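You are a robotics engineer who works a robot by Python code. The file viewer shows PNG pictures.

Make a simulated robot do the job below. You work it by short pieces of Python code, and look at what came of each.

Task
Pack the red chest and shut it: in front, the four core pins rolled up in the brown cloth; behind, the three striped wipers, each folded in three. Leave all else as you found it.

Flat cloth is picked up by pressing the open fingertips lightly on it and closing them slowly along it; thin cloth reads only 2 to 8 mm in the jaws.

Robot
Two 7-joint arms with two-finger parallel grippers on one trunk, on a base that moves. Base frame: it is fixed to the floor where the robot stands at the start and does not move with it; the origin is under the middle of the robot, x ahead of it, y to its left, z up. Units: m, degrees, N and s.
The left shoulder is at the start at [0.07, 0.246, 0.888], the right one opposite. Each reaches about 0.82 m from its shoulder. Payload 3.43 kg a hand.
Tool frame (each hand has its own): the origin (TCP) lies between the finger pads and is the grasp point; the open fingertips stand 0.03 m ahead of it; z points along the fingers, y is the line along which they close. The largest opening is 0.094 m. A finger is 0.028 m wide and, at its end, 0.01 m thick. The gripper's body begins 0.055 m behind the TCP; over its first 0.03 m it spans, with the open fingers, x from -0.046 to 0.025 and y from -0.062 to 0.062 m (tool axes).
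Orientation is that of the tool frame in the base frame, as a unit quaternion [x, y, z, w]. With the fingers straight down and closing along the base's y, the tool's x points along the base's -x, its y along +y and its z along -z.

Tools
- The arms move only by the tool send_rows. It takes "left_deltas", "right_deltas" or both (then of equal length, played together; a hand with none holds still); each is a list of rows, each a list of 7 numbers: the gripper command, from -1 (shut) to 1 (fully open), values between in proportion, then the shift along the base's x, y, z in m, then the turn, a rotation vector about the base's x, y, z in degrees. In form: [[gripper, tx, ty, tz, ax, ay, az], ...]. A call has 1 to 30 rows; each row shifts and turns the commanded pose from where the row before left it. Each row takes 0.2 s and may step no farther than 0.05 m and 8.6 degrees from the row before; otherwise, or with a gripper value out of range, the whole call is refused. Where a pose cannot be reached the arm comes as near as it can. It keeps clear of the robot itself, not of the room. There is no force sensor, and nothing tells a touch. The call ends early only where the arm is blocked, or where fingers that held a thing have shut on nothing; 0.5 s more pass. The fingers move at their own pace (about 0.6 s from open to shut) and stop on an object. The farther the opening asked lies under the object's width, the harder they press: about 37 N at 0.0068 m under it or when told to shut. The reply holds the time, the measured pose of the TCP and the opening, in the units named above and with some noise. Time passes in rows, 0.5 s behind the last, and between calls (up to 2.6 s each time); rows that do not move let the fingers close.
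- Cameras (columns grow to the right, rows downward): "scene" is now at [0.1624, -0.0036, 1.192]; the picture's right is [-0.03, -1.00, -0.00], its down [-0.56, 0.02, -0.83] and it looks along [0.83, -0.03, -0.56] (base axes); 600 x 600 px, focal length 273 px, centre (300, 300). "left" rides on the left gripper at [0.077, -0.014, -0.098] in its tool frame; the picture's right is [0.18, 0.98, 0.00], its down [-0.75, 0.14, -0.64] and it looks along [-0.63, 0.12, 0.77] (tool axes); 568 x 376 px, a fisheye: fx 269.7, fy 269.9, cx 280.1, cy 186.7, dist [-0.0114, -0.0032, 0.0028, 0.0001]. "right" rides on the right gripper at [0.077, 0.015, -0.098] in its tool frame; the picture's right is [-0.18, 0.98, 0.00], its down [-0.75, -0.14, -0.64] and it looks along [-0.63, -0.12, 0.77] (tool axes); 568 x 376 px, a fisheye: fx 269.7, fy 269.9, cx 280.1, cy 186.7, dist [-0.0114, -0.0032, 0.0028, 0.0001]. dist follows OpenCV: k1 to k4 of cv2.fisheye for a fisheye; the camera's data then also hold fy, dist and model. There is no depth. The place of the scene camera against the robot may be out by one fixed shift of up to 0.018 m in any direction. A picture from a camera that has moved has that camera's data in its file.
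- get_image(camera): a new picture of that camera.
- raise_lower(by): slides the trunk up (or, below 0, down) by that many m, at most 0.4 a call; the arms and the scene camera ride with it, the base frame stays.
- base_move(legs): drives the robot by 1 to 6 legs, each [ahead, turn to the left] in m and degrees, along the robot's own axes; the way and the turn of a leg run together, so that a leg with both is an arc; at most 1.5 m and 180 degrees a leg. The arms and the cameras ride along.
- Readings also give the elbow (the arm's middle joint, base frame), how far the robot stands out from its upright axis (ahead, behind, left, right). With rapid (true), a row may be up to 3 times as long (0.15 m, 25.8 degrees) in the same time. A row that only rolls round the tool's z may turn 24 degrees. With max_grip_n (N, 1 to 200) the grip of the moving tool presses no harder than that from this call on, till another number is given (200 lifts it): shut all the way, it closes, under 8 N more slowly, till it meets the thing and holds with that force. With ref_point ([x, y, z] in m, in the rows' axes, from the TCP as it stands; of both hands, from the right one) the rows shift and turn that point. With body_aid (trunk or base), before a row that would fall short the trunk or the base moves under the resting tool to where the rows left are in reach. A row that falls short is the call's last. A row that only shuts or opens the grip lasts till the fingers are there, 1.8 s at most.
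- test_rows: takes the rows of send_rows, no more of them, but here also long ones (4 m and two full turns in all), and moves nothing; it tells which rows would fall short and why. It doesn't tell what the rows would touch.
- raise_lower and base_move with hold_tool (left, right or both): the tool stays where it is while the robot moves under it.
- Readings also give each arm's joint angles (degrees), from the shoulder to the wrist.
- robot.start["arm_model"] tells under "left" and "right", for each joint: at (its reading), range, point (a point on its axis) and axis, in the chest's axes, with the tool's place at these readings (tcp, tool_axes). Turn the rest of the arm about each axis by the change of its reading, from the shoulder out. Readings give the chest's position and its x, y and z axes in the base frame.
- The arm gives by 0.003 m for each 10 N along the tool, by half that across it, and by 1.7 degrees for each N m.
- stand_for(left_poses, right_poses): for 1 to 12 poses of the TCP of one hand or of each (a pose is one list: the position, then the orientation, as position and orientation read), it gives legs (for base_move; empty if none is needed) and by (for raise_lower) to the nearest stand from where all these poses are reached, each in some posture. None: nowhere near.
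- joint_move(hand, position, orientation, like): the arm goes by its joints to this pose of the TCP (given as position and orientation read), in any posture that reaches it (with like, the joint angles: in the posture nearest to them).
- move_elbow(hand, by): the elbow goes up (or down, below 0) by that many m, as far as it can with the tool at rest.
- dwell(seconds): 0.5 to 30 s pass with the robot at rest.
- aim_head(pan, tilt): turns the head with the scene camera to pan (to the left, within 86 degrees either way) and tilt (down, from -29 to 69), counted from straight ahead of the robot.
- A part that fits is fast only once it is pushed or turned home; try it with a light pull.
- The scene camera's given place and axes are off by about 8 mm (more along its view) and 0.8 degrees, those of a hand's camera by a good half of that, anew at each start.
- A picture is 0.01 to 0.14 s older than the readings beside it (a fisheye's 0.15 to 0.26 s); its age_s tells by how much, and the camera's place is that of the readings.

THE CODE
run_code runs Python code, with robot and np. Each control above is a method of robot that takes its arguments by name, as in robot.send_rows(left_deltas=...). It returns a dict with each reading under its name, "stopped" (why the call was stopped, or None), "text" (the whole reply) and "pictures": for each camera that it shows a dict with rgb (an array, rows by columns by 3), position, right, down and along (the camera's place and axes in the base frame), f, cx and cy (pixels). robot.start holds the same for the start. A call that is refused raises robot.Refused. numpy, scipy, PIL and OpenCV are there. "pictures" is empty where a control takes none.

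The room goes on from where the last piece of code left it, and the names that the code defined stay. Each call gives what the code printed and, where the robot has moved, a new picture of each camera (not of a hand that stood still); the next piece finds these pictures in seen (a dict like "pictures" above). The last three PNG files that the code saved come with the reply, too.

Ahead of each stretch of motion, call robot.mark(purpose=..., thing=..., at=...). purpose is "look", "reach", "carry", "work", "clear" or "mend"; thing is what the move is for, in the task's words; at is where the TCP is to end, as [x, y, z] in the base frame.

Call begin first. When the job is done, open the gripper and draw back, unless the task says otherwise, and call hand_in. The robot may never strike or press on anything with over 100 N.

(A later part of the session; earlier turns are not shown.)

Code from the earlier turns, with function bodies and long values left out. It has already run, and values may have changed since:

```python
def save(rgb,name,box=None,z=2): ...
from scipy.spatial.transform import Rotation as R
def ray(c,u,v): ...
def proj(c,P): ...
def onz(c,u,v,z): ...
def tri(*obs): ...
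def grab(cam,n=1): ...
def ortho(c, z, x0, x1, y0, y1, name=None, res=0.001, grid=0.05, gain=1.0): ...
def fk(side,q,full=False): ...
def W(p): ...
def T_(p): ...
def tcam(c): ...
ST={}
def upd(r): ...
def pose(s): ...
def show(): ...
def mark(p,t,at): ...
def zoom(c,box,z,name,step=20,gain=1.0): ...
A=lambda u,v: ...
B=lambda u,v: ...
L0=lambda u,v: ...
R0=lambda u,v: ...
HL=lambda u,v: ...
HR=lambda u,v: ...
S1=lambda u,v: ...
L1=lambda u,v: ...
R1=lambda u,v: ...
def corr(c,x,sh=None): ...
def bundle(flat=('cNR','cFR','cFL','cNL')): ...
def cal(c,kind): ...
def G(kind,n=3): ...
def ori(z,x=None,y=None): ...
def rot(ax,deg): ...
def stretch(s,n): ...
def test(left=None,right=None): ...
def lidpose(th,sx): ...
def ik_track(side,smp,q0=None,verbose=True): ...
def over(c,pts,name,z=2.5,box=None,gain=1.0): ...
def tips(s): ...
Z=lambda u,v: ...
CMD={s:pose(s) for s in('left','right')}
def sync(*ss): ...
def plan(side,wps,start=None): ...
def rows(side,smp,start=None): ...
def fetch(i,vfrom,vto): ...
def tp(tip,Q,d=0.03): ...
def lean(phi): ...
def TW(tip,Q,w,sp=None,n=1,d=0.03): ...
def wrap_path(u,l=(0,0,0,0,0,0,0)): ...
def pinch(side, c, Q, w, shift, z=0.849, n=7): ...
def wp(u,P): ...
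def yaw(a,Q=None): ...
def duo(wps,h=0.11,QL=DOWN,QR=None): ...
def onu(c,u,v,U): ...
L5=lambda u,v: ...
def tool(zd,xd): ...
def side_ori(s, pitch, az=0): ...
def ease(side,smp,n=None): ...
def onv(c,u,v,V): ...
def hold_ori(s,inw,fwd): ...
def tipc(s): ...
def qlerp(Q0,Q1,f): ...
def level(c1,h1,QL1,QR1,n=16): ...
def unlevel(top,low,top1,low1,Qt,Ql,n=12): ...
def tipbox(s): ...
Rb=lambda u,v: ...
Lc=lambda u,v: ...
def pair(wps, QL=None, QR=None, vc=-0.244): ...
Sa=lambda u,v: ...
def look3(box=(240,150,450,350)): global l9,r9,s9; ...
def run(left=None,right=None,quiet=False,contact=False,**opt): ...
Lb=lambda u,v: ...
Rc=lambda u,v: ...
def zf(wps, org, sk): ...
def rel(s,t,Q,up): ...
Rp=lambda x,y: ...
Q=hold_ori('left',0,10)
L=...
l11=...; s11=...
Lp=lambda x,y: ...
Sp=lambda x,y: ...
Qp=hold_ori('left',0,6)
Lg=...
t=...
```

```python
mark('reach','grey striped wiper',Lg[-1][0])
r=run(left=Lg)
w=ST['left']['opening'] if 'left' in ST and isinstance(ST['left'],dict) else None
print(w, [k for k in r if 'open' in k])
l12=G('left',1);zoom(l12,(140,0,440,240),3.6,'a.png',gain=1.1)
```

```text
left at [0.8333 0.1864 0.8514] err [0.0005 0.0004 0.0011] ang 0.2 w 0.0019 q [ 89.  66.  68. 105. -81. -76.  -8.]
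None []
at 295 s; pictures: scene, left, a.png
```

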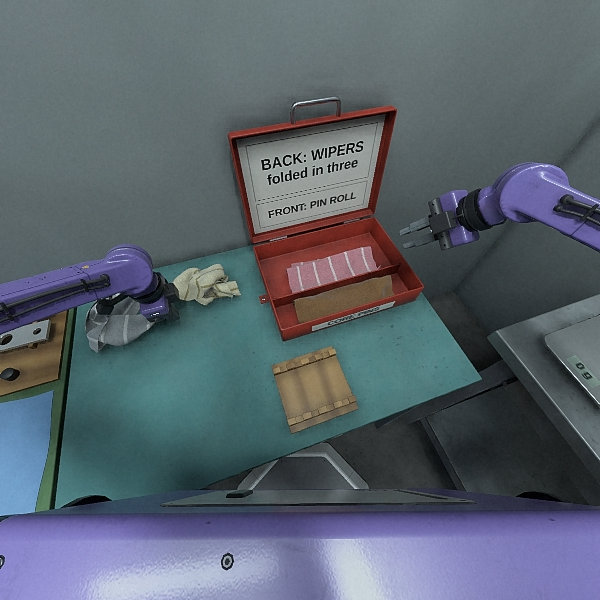

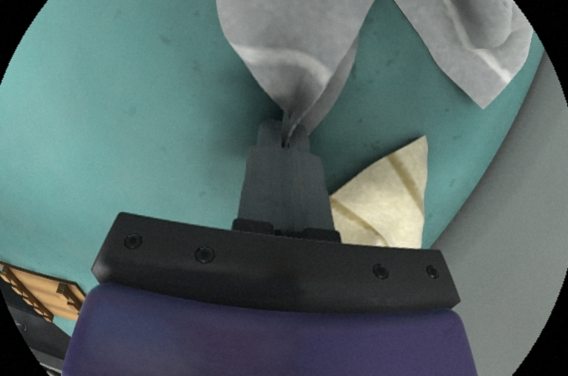

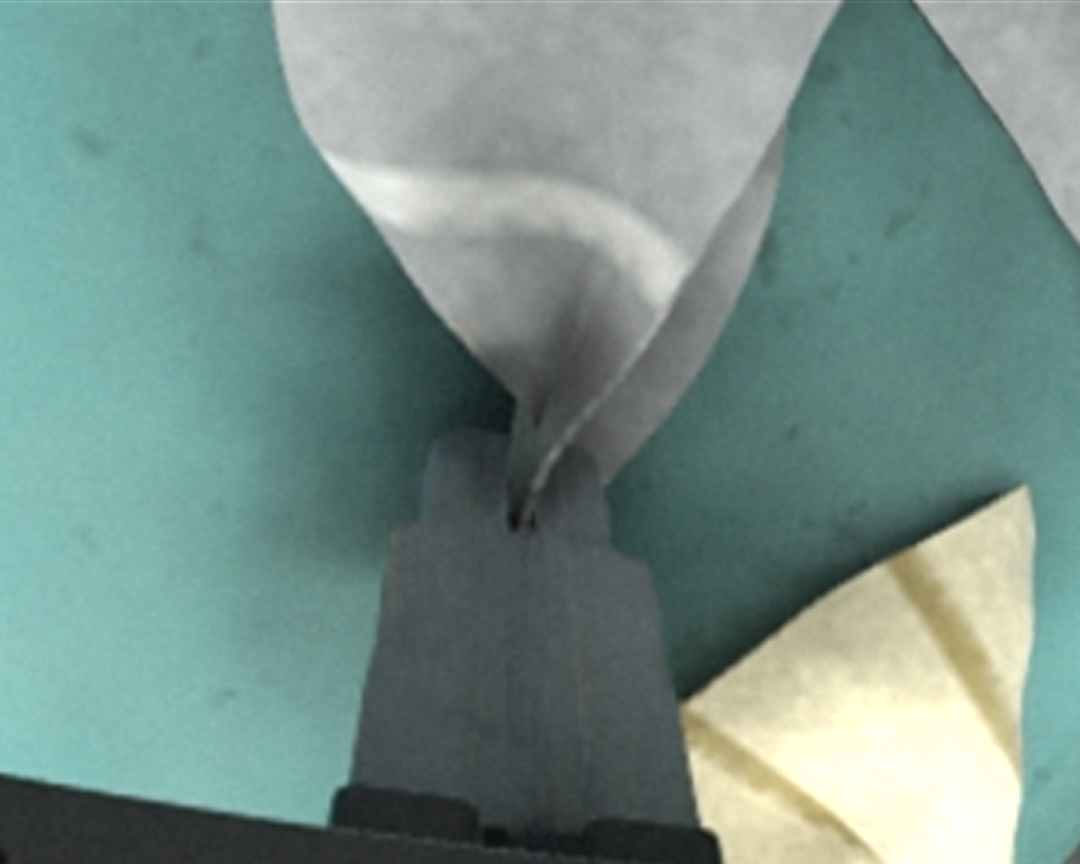

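```python
FL=np.diag([-1.,-1,1])
def hf(inw,fwd): return hold_ori('left',inw,fwd)@FL
def rollpath(tipsQ,n,sgn,f0=0.25):
    # tipsQ: list of (tip,Qunflipped); the half roll is spread over the rows after f0
    base=plan('left',[TW(t,Q,None,0.035,k) for t,Q,k in tipsQ]);base=ease('left',base,n);out=[]
    for i,(p,Q,w) in enumerate(base):
        f=np.clip(((i+1)/n-f0)/(1-f0),0,1);out.append((p,Q@R.from_euler('z',sgn*180*f,degrees=True).as_matrix(),w))
    return out
for sgn in(1,-1):
    P=rollpath([([0.83,0.23,0.95],hold_ori('left',0,15),3),([0.82,0.24,1.17],hold_ori('left',5,35),3),([0.73,0.04,1.28],hold_ori('left',10,45),3)],40,sgn)
    print('sgn',sgn);o=ik_track('left',P)
    if o[-1][1]<1: qe=o[-1][0]
for inw in(0,10):
    print('fold poses inw',inw)
    smp=[(tp([u,-0.13,z],hf(inw,f)),hf(inw,f),0) for u,z,f in[(0.80,1.2,35),(0.92,1.15,40),(0.83,1.04,25),(0.92,0.96,25),(0.84,0.88,30)]]
    ik_track('left',smp,q0=qe)
```

```text
sgn 1
(array([ 89.,  66.,  68., 105., -82., -76.,  -8.]), 0.0)
(array([ 92.,  72.,  69., 110., -81., -80.,  -7.]), 0.0)
(array([100.,  82.,  73., 120., -78., -90., -11.]), 0.0)
(array([ 108.,   90.,   81.,  127.,  -72., -100.,  -40.]), 0.0)
(array([ 116.,   92.,   89.,  130.,  -64., -108.,  -68.]), 0.0)
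(array([ 122.,   85.,   95.,  132.,  -56., -114.,  -87.]), 0.0)
(array([ 126.,   68.,   98.,  132.,  -50., -120.,  -99.]), 0.0)
(array([ 127.,   56.,  102.,  128.,  -47., -125., -117.]), 0.0)
(array([ 125.,   52.,  106.,  127.,  -46., -129., -137.]), 0.0)
sgn -1
(array([ 89.,  66.,  68., 105., -82., -76.,  -8.]), 0.0)
(array([ 92.,  72.,  69., 110., -81., -80.,  -7.]), 0.0)
(array([100.,  82.,  73., 120., -78., -90.,   1.]), 0.0)
(array([109.,  90.,  80., 127., -72., -99.,  32.]), 0.0)
(array([ 116.,   92.,   89.,  130.,  -64., -108.,   64.]), 0.0)
(array([ 123.,   85.,   94.,  132.,  -56., -114.,  105.]), 0.0)
(array([ 131.,   69.,   93.,  132.,  -51., -118.,  152.]), 0.0)
(array([170.,  51.,  57., 127., -48., -92., 172.]), 12.7)
(array([170.,  47.,  51., 116., -43., -81., 172.]), 88.1)
fold poses inw 0
(array([ 114.,   15.,   94.,   89.,  -57., -127., -137.]), 0.0)
(array([ 105.,   14.,   91.,   75.,  -81., -110., -158.]), 0.0)
(array([  99.,   18.,   87.,   88.,  -71., -109., -146.]), 0.0)
(array([  90.,   13.,   85.,   68.,  -84.,  -94., -166.]), 0.0)
(array([  85.,   16.,   77.,   86.,  -97.,  -93., -145.]), 0.0)
(array([  85.,   16.,   77.,   86.,  -97.,  -93., -145.]), 0.0)
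fold poses inw 10
(array([ 110.,   22.,   99.,   97.,  -65., -117., -143.]), 0.0)
(array([ 101.,   22.,   97.,   83.,  -87., -100., -164.]), 0.0)
(array([  95.,   25.,   92.,   96.,  -79., -100., -152.]), 0.0)
(array([  86.,   21.,   90.,   76.,  -90.,  -85., -170.]), 0.0)
(array([  79.,   24.,   84.,   94., -108.,  -84., -151.]), 0.0)
(array([  79.,   24.,   84.,   94., -108.,  -84., -151.]), 0.0)
at 295 s; pictures: none, as the robot has not moved
```

```python
P=rollpath([([0.83,0.225,0.95],hold_ori('left',0,15),3),([0.80,0.24,1.19],hold_ori('left',5,35),3),([0.77,0.17,1.26],hold_ori('left',8,42),2),([0.74,0.05,1.28],hold_ori('left',10,45),3)],36,1,0.2)
Qs=side_ori('right',30,30)
Rr=ease('right',plan('right',[TW([0.68,-0.11,1.05],Qs,0.024,0.03,12)]),36)
t=test(left=P,right=Rr)
if 'every row' in t['text']:
    mark('carry','grey striped wiper',P[-1][0])
    r=run(left=P,right=Rr)
    upd(robot.dwell(seconds=1.5))
    s9=G('scene',1);l9=G('left',1);r9=G('right',1)
    zoom(s9,(110,60,370,340),4,'a.png',gain=1.4);zoom(l9,(100,0,480,260),3,'b.png',gain=1.1);zoom(r9,(100,0,480,260),3,'c.png',gain=1.2)
```

```text
every row is in reach
left at [0.7203 0.0558 1.301 ] err [0.0012 0.0006 0.0001] ang 0.2 w 0.0019 q [ 124.   54.  106.  127.  -47. -128. -140.]
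right at [ 0.6657 -0.1325  1.0646] err [-0.0013  0.     -0.0004] ang 0.4 w 0.0223 q [ 96.  60.  79. 128. -62. -29. -18.]
at 306 s; pictures: scene, right, left, a.png, b.png, c.png
```

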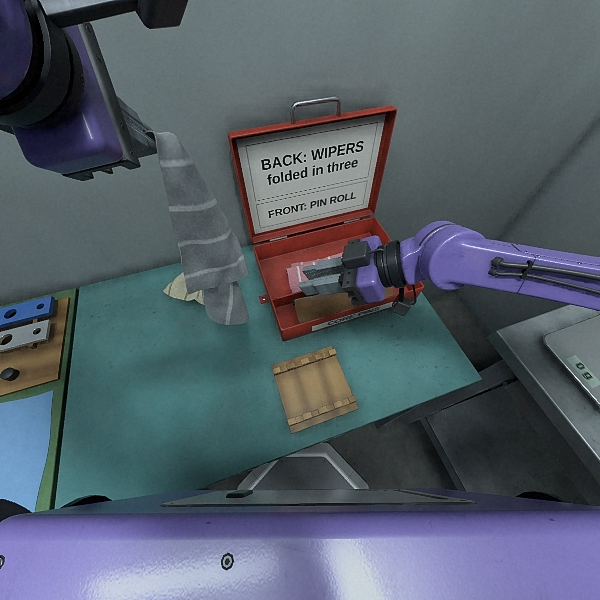

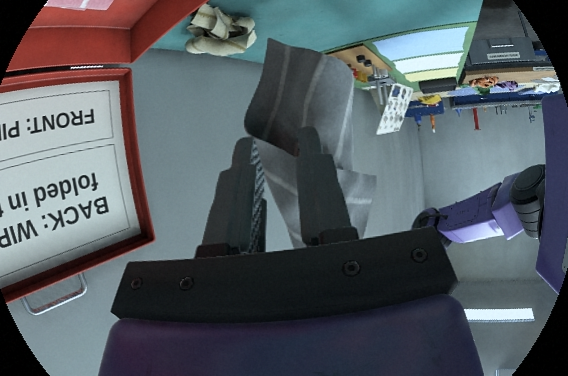

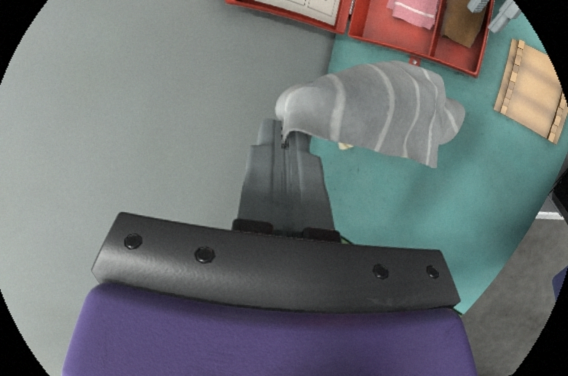

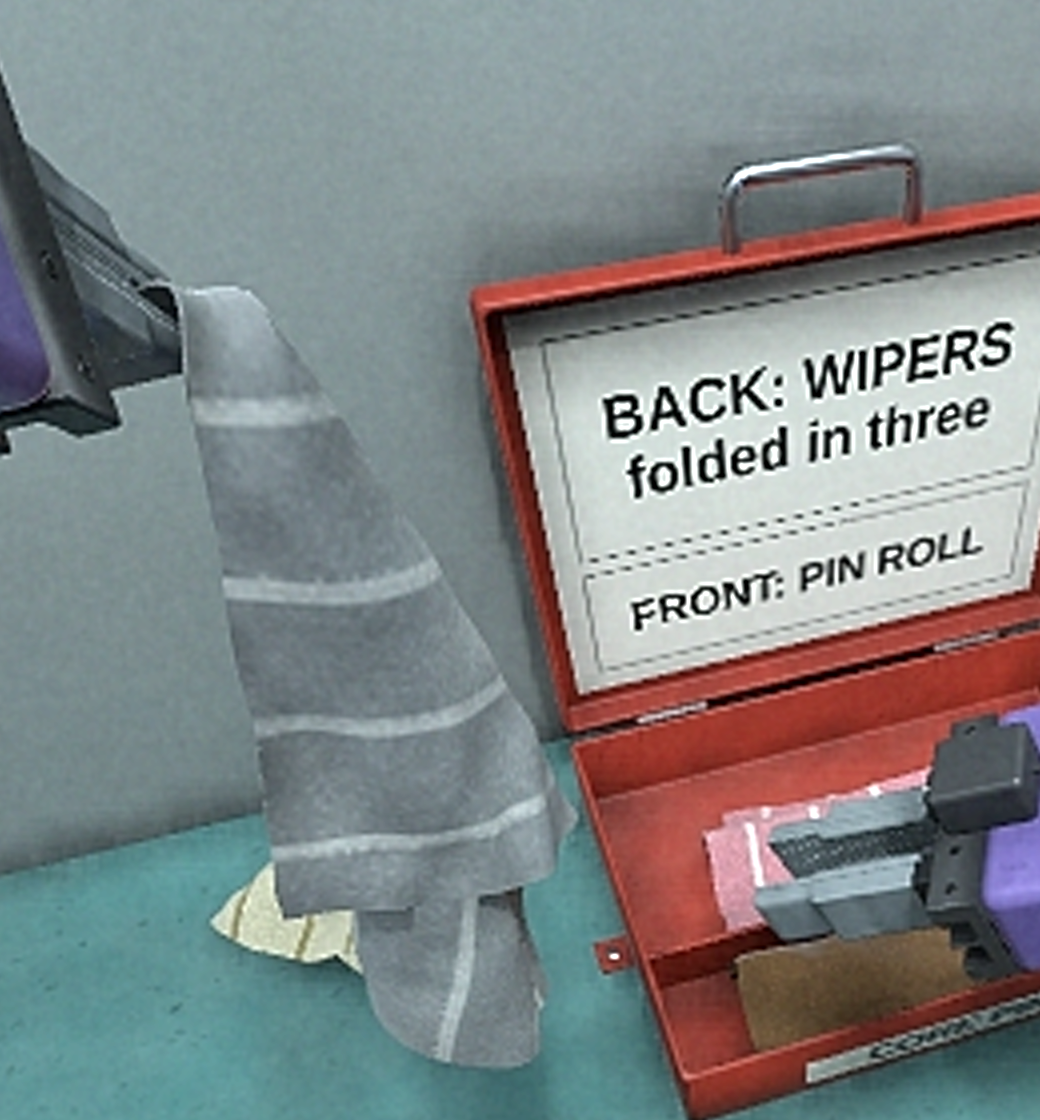

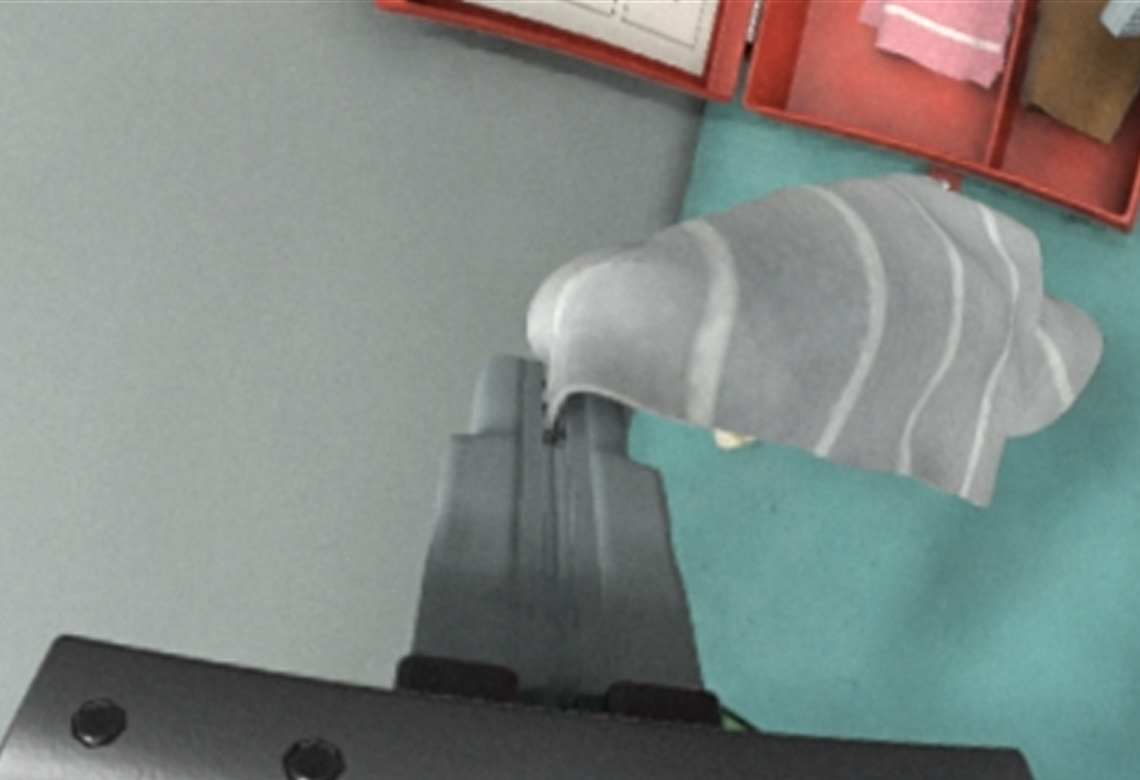

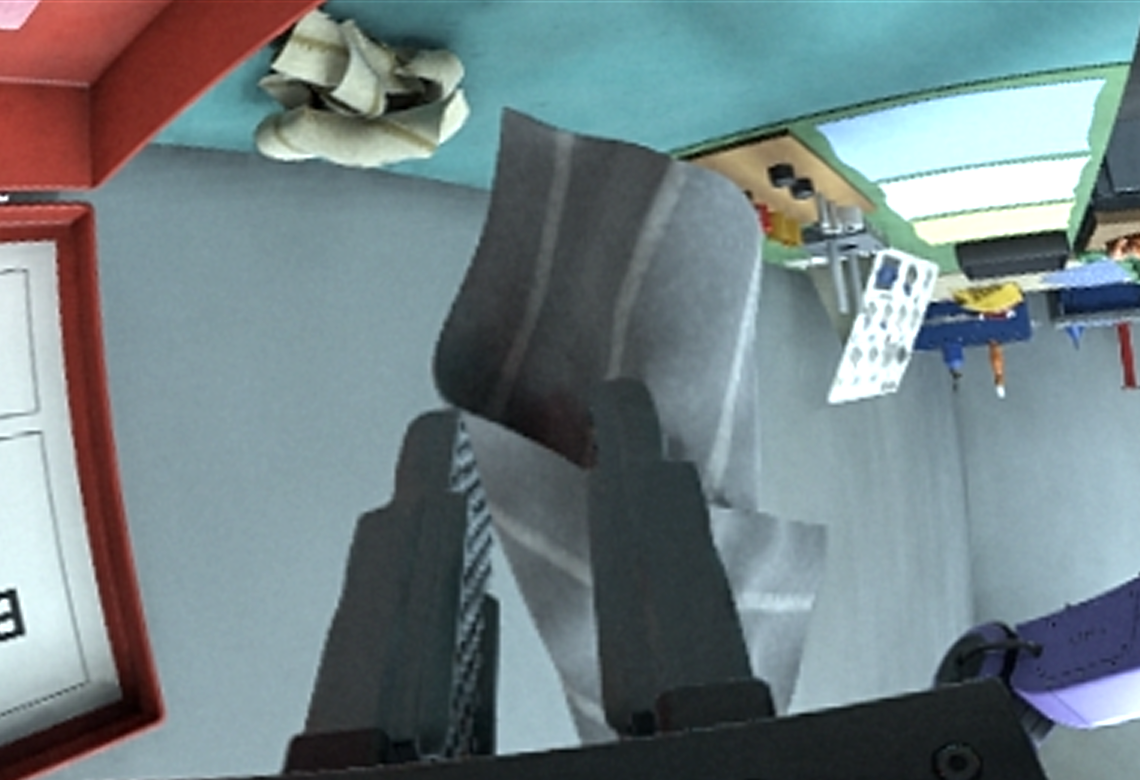

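```python
Lp=lambda x,y:(l9,100+x/3,y/3);Rp=lambda x,y:(r9,100+x/3,y/3);Sp=lambda x,y:(s9,110+x/4,60+y/4)
S,e=tri(Sp(283,917),Lp(990,505),Rp(827,525));print('S',S,e)
print('st5',tri(Sp(275,855),Lp(965,497),Rp(812,600)))
print('st4',tri(Sp(257,728),Lp(905,472)))
print('st3',tri(Sp(225,588),Lp(822,455)))
print('st2',tri(Sp(192,410),Lp(700,423)))
print('O',tri(Sp(541,1003),Rp(505,107)))
# long edge from S: sample along it in the right picture, match on the scene's edge line
def edge3(cA,ptsA,cB,lineB):
    out=[]
    for a in ptsA:
        best=None
        for i in range(len(lineB)-1):
            for f in np.linspace(0,1,21):
                b=np.array(lineB[i])*(1-f)+np.array(lineB[i+1])*f;p,e=tri(cA(*a),cB(*b))
                if best is None or e[0]<best[1]: best=(p,e[0])
        out.append(best);print(a,best)
    return out
_=edge3(Lp,[(997,470),(1003,437),(1020,380),(1042,295),(1035,232)],Sp,[(283,917),(350,910),(410,908),(460,897),(520,885),(555,875),(577,820)])
print(tipc('left'))
```

```text
S [0.6824 0.0788 1.1026] [0.0023, 0.0005, 0.0023]
st5 (array([0.6885, 0.0717, 1.1308]), [0.0013, 0.0006, 0.0009])
st4 (array([0.6996, 0.059 , 1.1792]), [0.0011, 0.0011])
st3 (array([0.7087, 0.0506, 1.2242]), [0.0015, 0.0015])
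st2 (array([0.7149, 0.0394, 1.272 ]), [0.0018, 0.0018])
O (array([0.7394, 0.001 , 0.9238]), [0.0081, 0.0081])
(997, 470) (array([0.6852, 0.0665, 1.0996]), 0.0001)
(1003, 437) (array([0.6884, 0.0561, 1.0926]), 0.0001)
(1020, 380) (array([0.6912, 0.0355, 1.0812]), 0.0002)
(1042, 295) (array([0.6943, 0.0036, 1.0746]), 0.0003)
(1035, 232) (array([ 0.7063, -0.0192,  1.0586]), 0.0)
[0.74 0.05 1.28]
at 306 s; pictures: none, as the robot has not moved
```

```python
def tq(taz,tilt,xaz):
    z=np.array([np.sin(np.radians(tilt))*np.cos(np.radians(taz)),np.sin(np.radians(tilt))*np.sin(np.radians(taz)),-np.cos(np.radians(tilt))])
    h=np.array([np.cos(np.radians(xaz)),np.sin(np.radians(xaz)),0]);n=np.cross([0,0,1],h);x=np.cross(n,z);x*=np.sign(x@h)
    return ori(z,x=x/np.linalg.norm(x))
Qa=tq(38,35,25);print(Qa.round(2))
P=ease('left',plan('left',[TW([0.75,0.06,1.28],qlerp(CMD['left'][1],Qa,f),None,0.03,1) for f in np.linspace(0,1,17)[1:]]),22)
Qs=side_ori('right',28,52);Sp_=np.array([0.755,-0.005,1.10])
Rr=ease('right',plan('right',[TW(Sp_-Qs[:,2]*0.085,Qs,0.024,0.03,12)]),22)
t=test(left=P,right=Rr)
_=ik_track('left',P);_=ik_track('right',Rr)
```

```text
[[ 0.75  0.48  0.45]
 [ 0.35 -0.87  0.35]
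 [ 0.56 -0.11 -0.82]]
every row is in reach
(array([ 124.,   54.,  106.,  127.,  -47., -128., -140.]), 0.0)
(array([ 125.,   55.,  104.,  127.,  -48., -128., -135.]), 0.0)
(array([ 129.,   53.,  100.,  126.,  -47., -130., -124.]), 0.0)
(array([ 135.,   50.,   93.,  124.,  -44., -132., -107.]), 0.0)
(array([ 141.,   46.,   86.,  122.,  -41., -134.,  -92.]), 0.0)
(array([ 146.,   42.,   79.,  119.,  -37., -134.,  -78.]), 0.0)
(array([ 151.,   37.,   73.,  115.,  -33., -133.,  -66.]), 0.0)
(array([ 155.,   33.,   68.,  111.,  -28., -131.,  -56.]), 0.0)
(array([ 158.,   30.,   63.,  106.,  -23., -130.,  -46.]), 0.0)
(array([ 160.,   27.,   59.,  103.,  -19., -129.,  -40.]), 0.0)
(array([ 160.,   26.,   58.,  102.,  -17., -128.,  -36.]), 0.0)
(array([ 161.,   26.,   57.,  102.,  -17., -128.,  -36.]), 0.0)
(array([ 96.,  60.,  79., 128., -63., -29., -16.]), 0.0)
(array([ 98.,  59.,  78., 129., -66., -28., -13.]), 0.0)
(array([101.,  59.,  76., 130., -72., -27.,  -5.]), 0.0)
(array([104.,  57.,  75., 131., -81., -26.,   8.]), 0.0)
(array([106.,  56.,  75., 133., -91., -26.,  21.]), 0.0)
(array([106.,  54.,  77., 134., -98., -29.,  33.]), 0.0)
(array([ 106.,   53.,   79.,  135., -104.,  -33.,   44.]), 0.0)
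(array([ 107.,   51.,   81.,  135., -108.,  -37.,   53.]), 0.0)
(array([ 107.,   48.,   83.,  135., -110.,  -41.,   61.]), 0.0)
(array([ 108.,   47.,   84.,  135., -111.,  -44.,   66.]), 0.0)
(array([ 108.,   46.,   85.,  135., -111.,  -46.,   69.]), 0.0)
(array([ 108.,   46.,   85.,  135., -111.,  -46.,   69.]), 0.0)
at 309 s; pictures: scene
```

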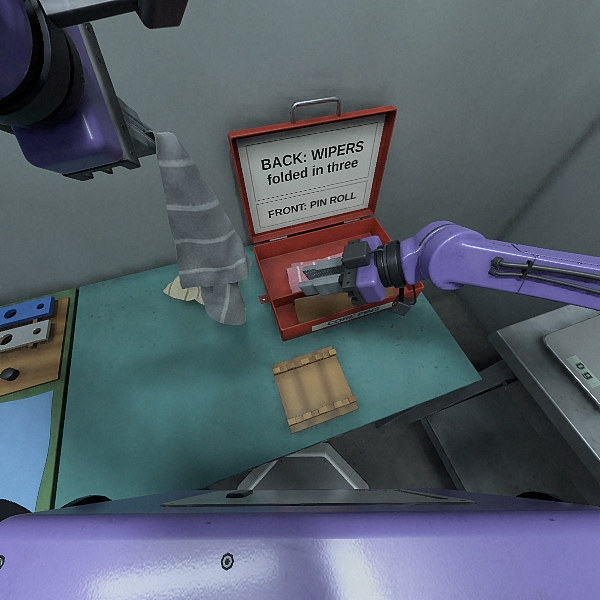

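```python
mark('reach','grey striped wiper, its second corner',Rr[-1][0])
r=run(left=P,right=Rr)
upd(robot.dwell(seconds=1.5))
s9=G('scene',1);l9=G('left',1);r9=G('right',1)
zoom(s9,(110,60,370,340),4,'a.png',gain=1.4);zoom(l9,(100,0,480,260),3,'b.png',gain=1.1);zoom(r9,(100,0,480,260),3,'c.png',gain=1.2)
```

```text
left at [0.7368 0.05   1.3052] err [0.0003 0.0005 0.0006] ang 0.2 w 0.0019 q [ 160.   26.   58.  102.  -17. -129.  -36.]
right at [ 0.6744 -0.0674  1.1546] err [-0.0006  0.0002  0.0006] ang 0.2 w 0.0223 q [ 110.   46.   84.  136. -112.  -45.   70.]
at 316 s; pictures: scene, right, left, a.png, b.png, c.png
```

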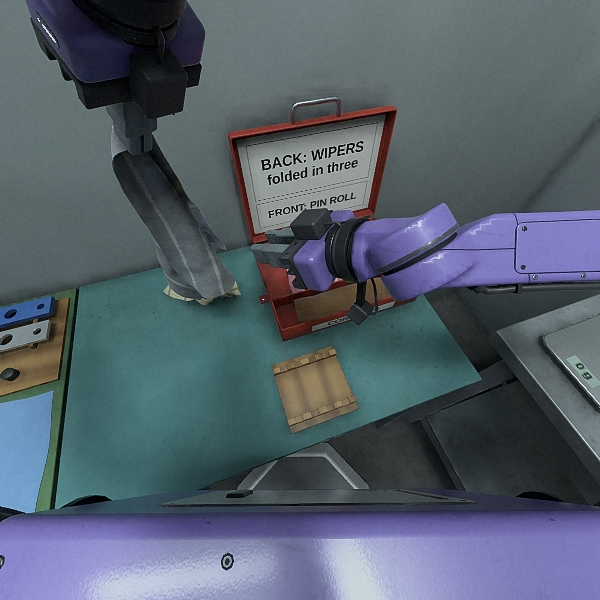

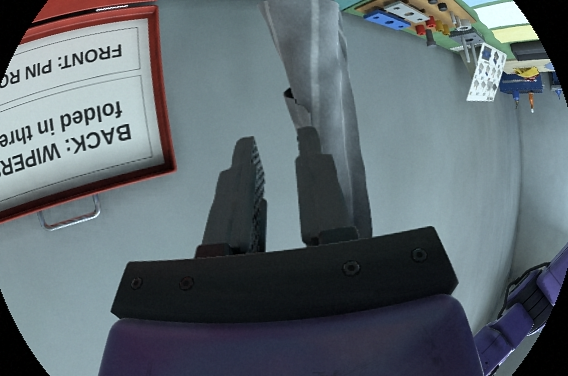

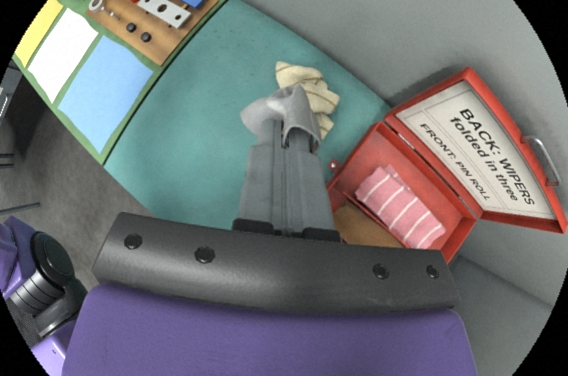

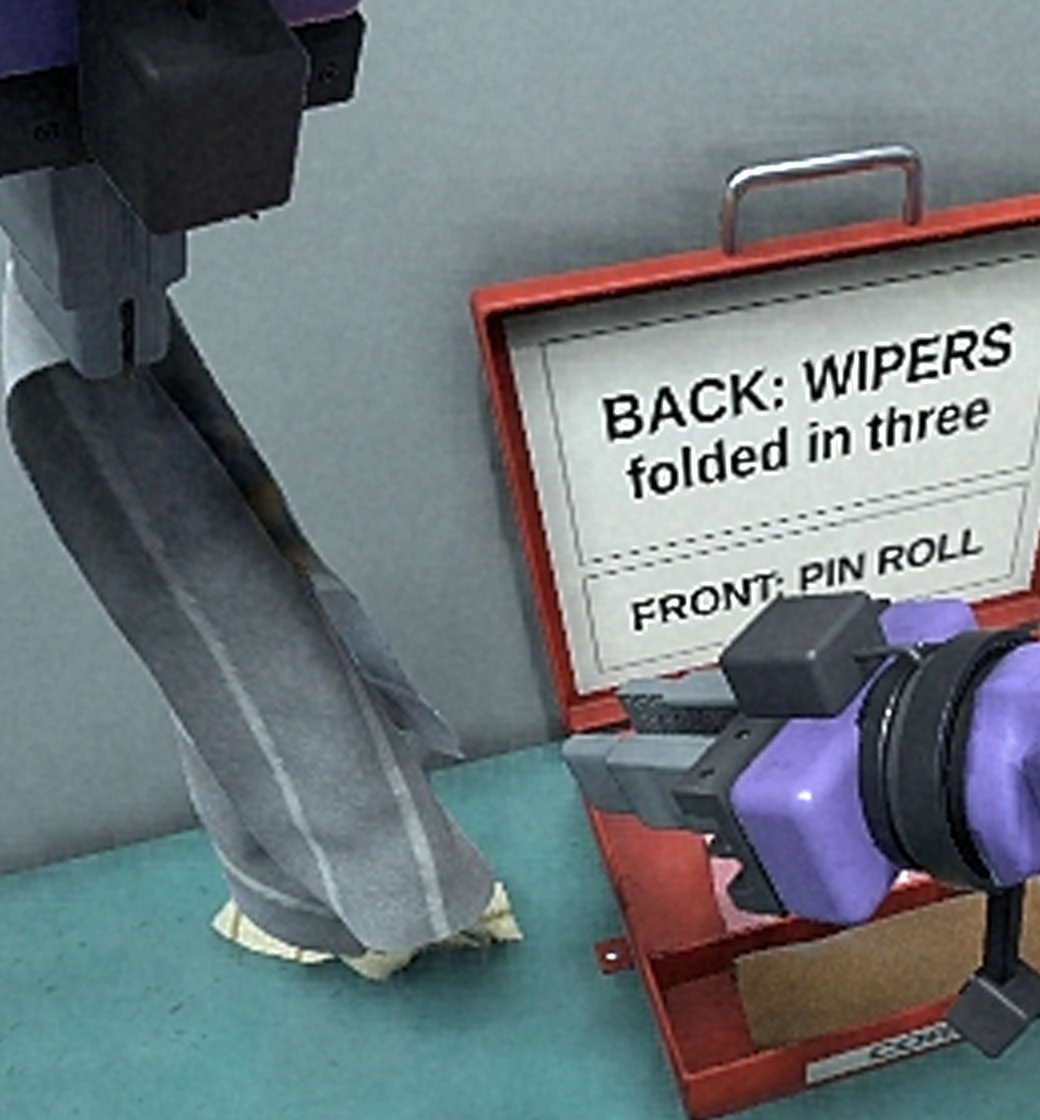

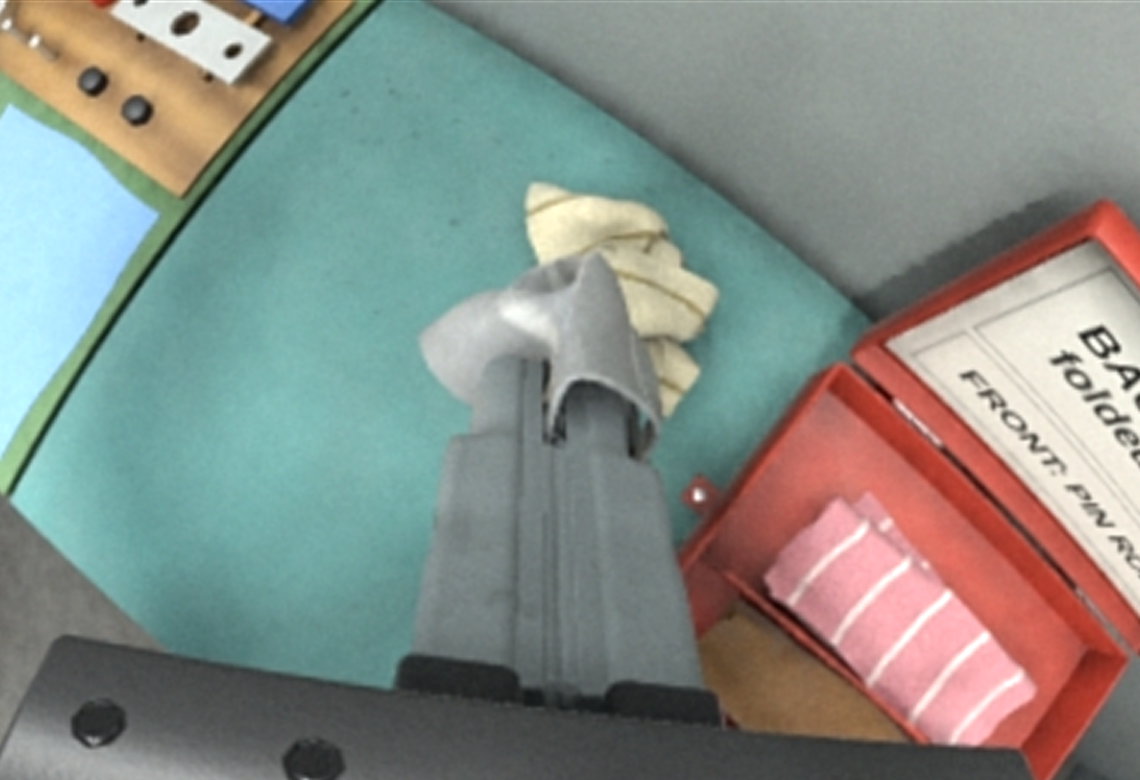

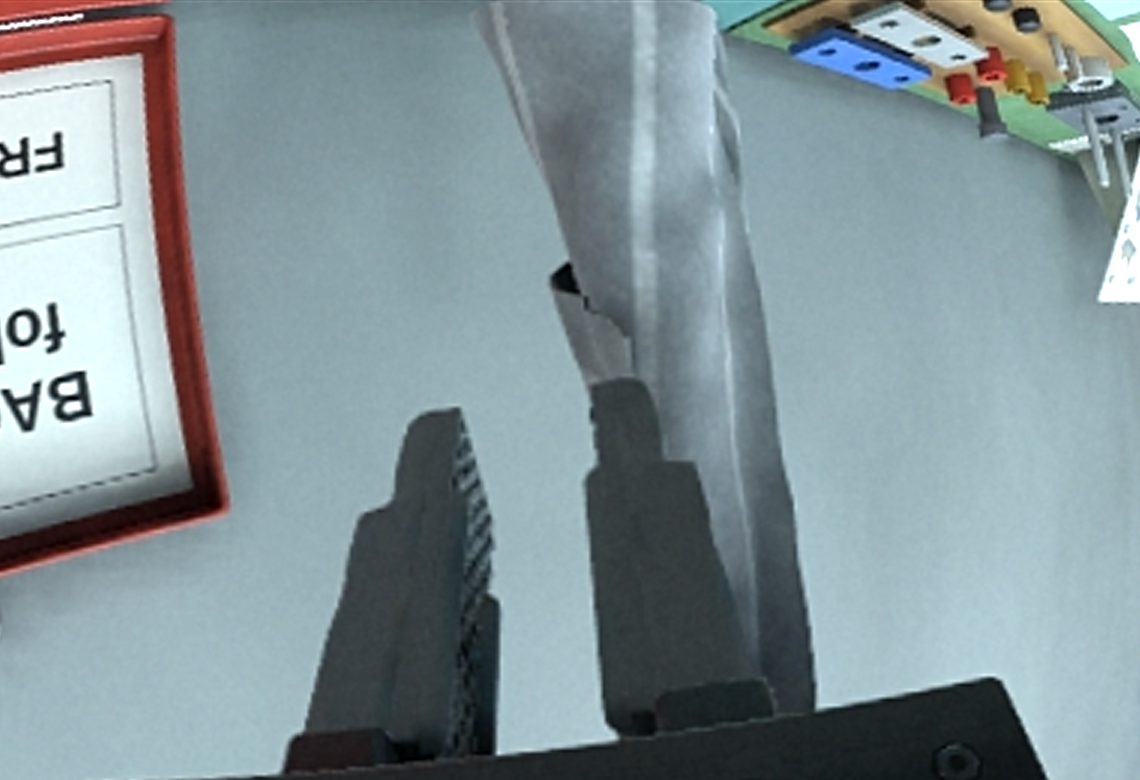

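```python
s9=G('scene',3);r9=G('right',2);l9=G('left',2)
zoom(s9,(140,150,270,310),7,'a.png',gain=2.0);zoom(r9,(240,20,400,200),6,'b.png',gain=1.3);zoom(l9,(220,60,360,190),7,'c.png',gain=1.2)
```

```text
at 316 s; pictures: a.png, b.png, c.png
```

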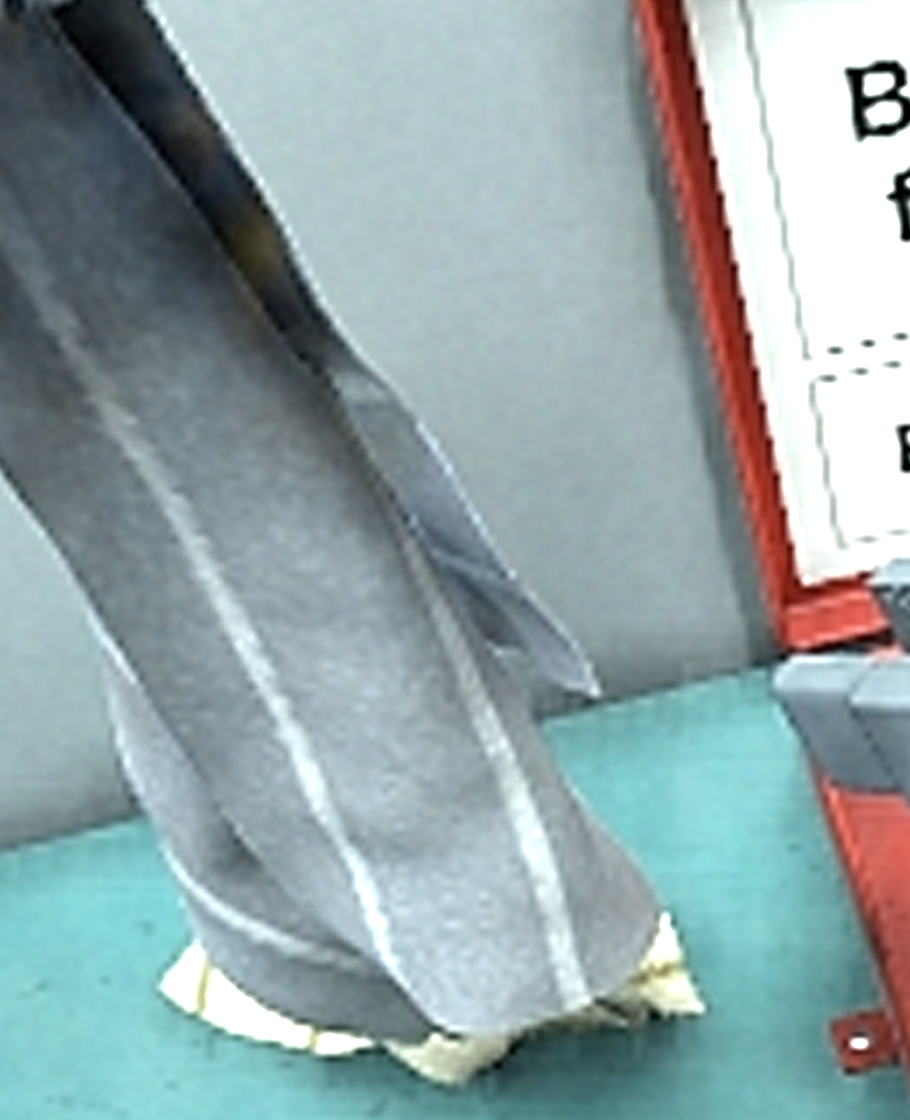

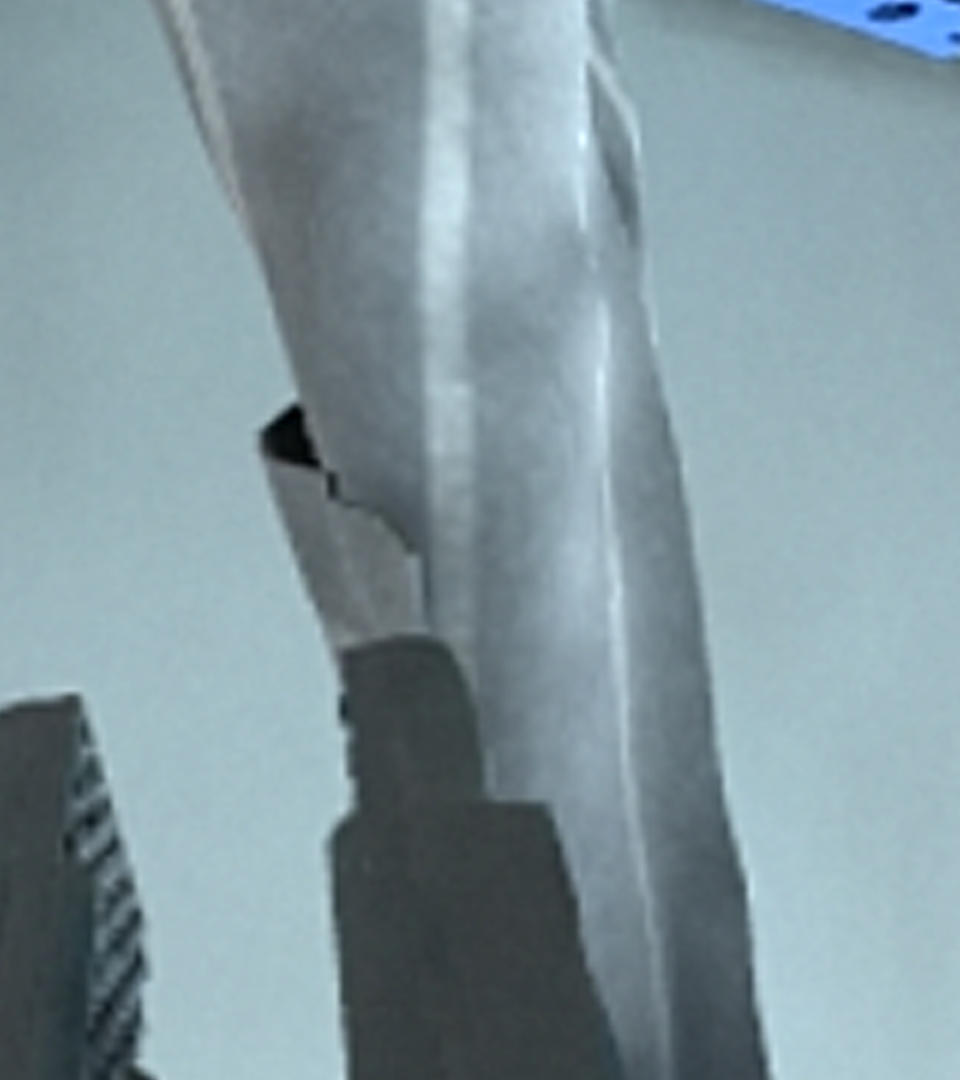

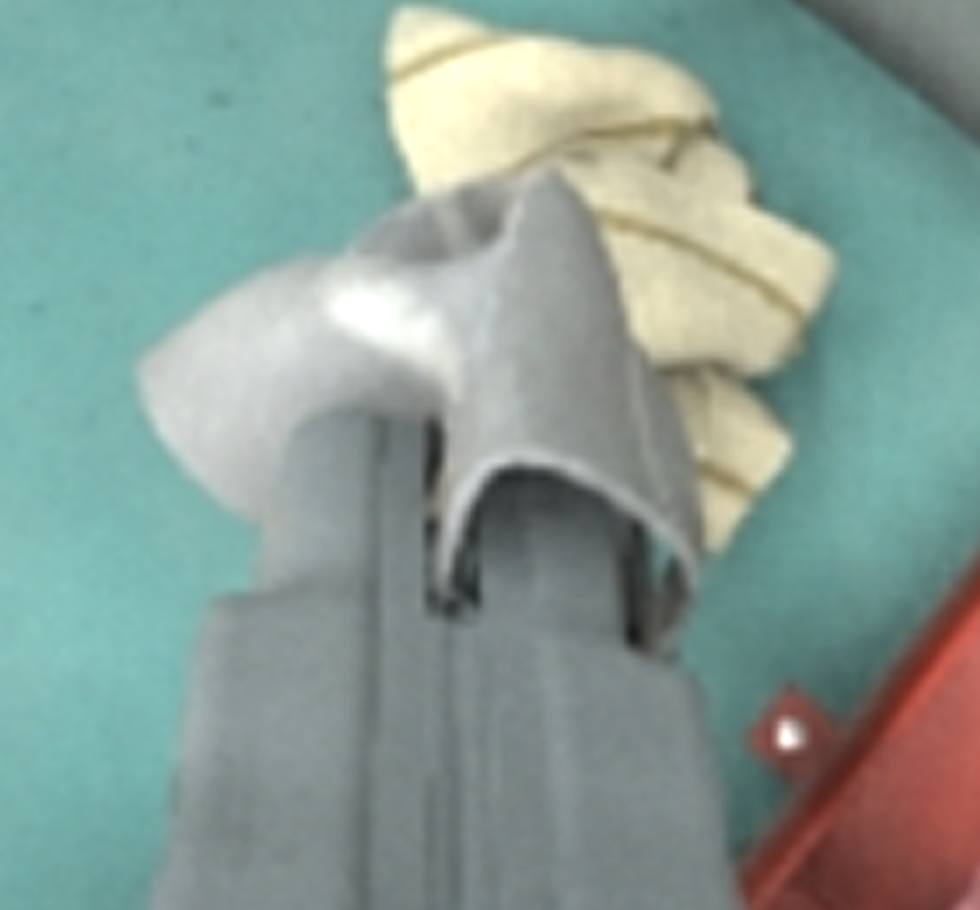

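```python
Sp=lambda x,y:(s9,140+x/7,150+y/7);Rp=lambda x,y:(r9,240+x/6,20+y/6);Lp=lambda x,y:(l9,220+x/7,60+y/7)
for a in[(597,695),(495,650),(540,675)]:
    for b in[(420,555),(330,490),(262,440),(300,405)]:
        print(a,b,tri(Sp(*a),Rp(*b)))
print('free edge');_=edge3(Rp,[(422,580),(425,630)],Sp,[(597,695),(520,580),(450,470),(400,400),(330,340),(250,190),(150,0)])
print('panel fold');_=edge3(Rp,[(300,400),(240,220),(160,0)],Sp,[(330,370),(400,520),(500,680),(560,780),(668,915)])
print('stripe2');_=edge3(Rp,[(450,600),(447,400),(445,200),(447,20)],Sp,[(400,530),(460,660),(520,810),(575,1000)])
print('stripe1');_=edge3(Rp,[(660,1000),(620,700),(600,400),(582,100)],Sp,[(0,200),(120,420),(220,610),(310,780),(400,980)])
```

```text
(597, 695) (420, 555) (array([0.7269, 0.0017, 1.1191]), [0.0004, 0.0004])
(597, 695) (330, 490) (array([0.7406, 0.0013, 1.107 ]), [0.0019, 0.0019])
(597, 695) (262, 440) (array([0.752 , 0.001 , 1.0968]), [0.0031, 0.0031])
(597, 695) (300, 405) (array([0.7503, 0.0034, 1.0946]), [0.0005, 0.0005])
(495, 650) (420, 555) (array([0.7497, 0.0209, 1.1173]), [0.0005, 0.0005])
(495, 650) (330, 490) (array([0.7665, 0.0214, 1.1034]), [0.0023, 0.0023])
(495, 650) (262, 440) (array([0.7807, 0.0219, 1.0914]), [0.0037, 0.0037])
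(495, 650) (300, 405) (array([0.7787, 0.0246, 1.0889]), [0.0005, 0.0005])
(540, 675) (420, 555) (array([0.7388, 0.0123, 1.1179]), [0.001, 0.001])
(540, 675) (330, 490) (array([0.7541, 0.0124, 1.1048]), [0.0027, 0.0027])
(540, 675) (262, 440) (array([0.7669, 0.0124, 1.0937]), [0.004, 0.004])
(540, 675) (300, 405) (array([0.7651, 0.0151, 1.0913]), [0.0001, 0.0001])
free edge
(422, 580) (array([0.7294, 0.0031, 1.1223]), 0.0001)
(425, 630) (array([0.7341, 0.0059, 1.1289]), 0.0001)
panel fold
(300, 400) (array([0.7828, 0.0281, 1.0871]), 0.0003)
(240, 220) (array([0.7842, 0.024 , 1.0544]), 0.0)
(160, 0) (array([0.786 , 0.0172, 1.012 ]), 0.0002)
stripe2
(450, 600) (array([0.7565, 0.0305, 1.1245]), 0.0001)
(447, 400) (array([0.7485, 0.0295, 1.0949]), 0.0002)
(445, 200) (array([0.741 , 0.0295, 1.0655]), 0.0005)
(447, 20) (array([0.7332, 0.0308, 1.0379]), 0.0002)
stripe1
(660, 1000) (array([0.7662, 0.0743, 1.1996]), 0.0001)
(620, 700) (array([0.766 , 0.0744, 1.1451]), 0.0003)
(600, 400) (array([0.759 , 0.0737, 1.0932]), 0.0003)
(582, 100) (array([0.75  , 0.0745, 1.0405]), 0.0004)
at 316 s; pictures: none, as the robot has not moved
```

```python
S=np.array([0.7269,0.0017,1.119]);Qg=side_ori('right',28,66);Qg=Qg@R.from_euler('z',0,degrees=True).as_matrix()
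print(Qg.round(2))
Rr=ease('right',plan('right',[TW(S-Qg[:,2]*0.022-Qg[:,0]*0.012,Qg,0.02,0.015,4)]),6)
t=test(right=Rr)
if 'every row' in t['text']:
    r=run(right=Rr)
    s9=G('scene',1);r9=G('right',1)
    zoom(s9,(160,170,290,310),7,'a.png',gain=2.0);zoom(r9,(200,20,370,200),6,'b.png',gain=1.3)
```

```text
[[-0.43 -0.41  0.81]
 [-0.19  0.91  0.36]
 [-0.88  0.   -0.47]]
every row is in reach
right at [ 0.6896 -0.0149  1.1539] err [-0.0005 -0.0003 -0.0001] ang 0.3 w 0.0192 q [ 111.   27.   85.  130. -116.  -69.  102.]
at 318 s; pictures: scene, right, a.png, b.png
```

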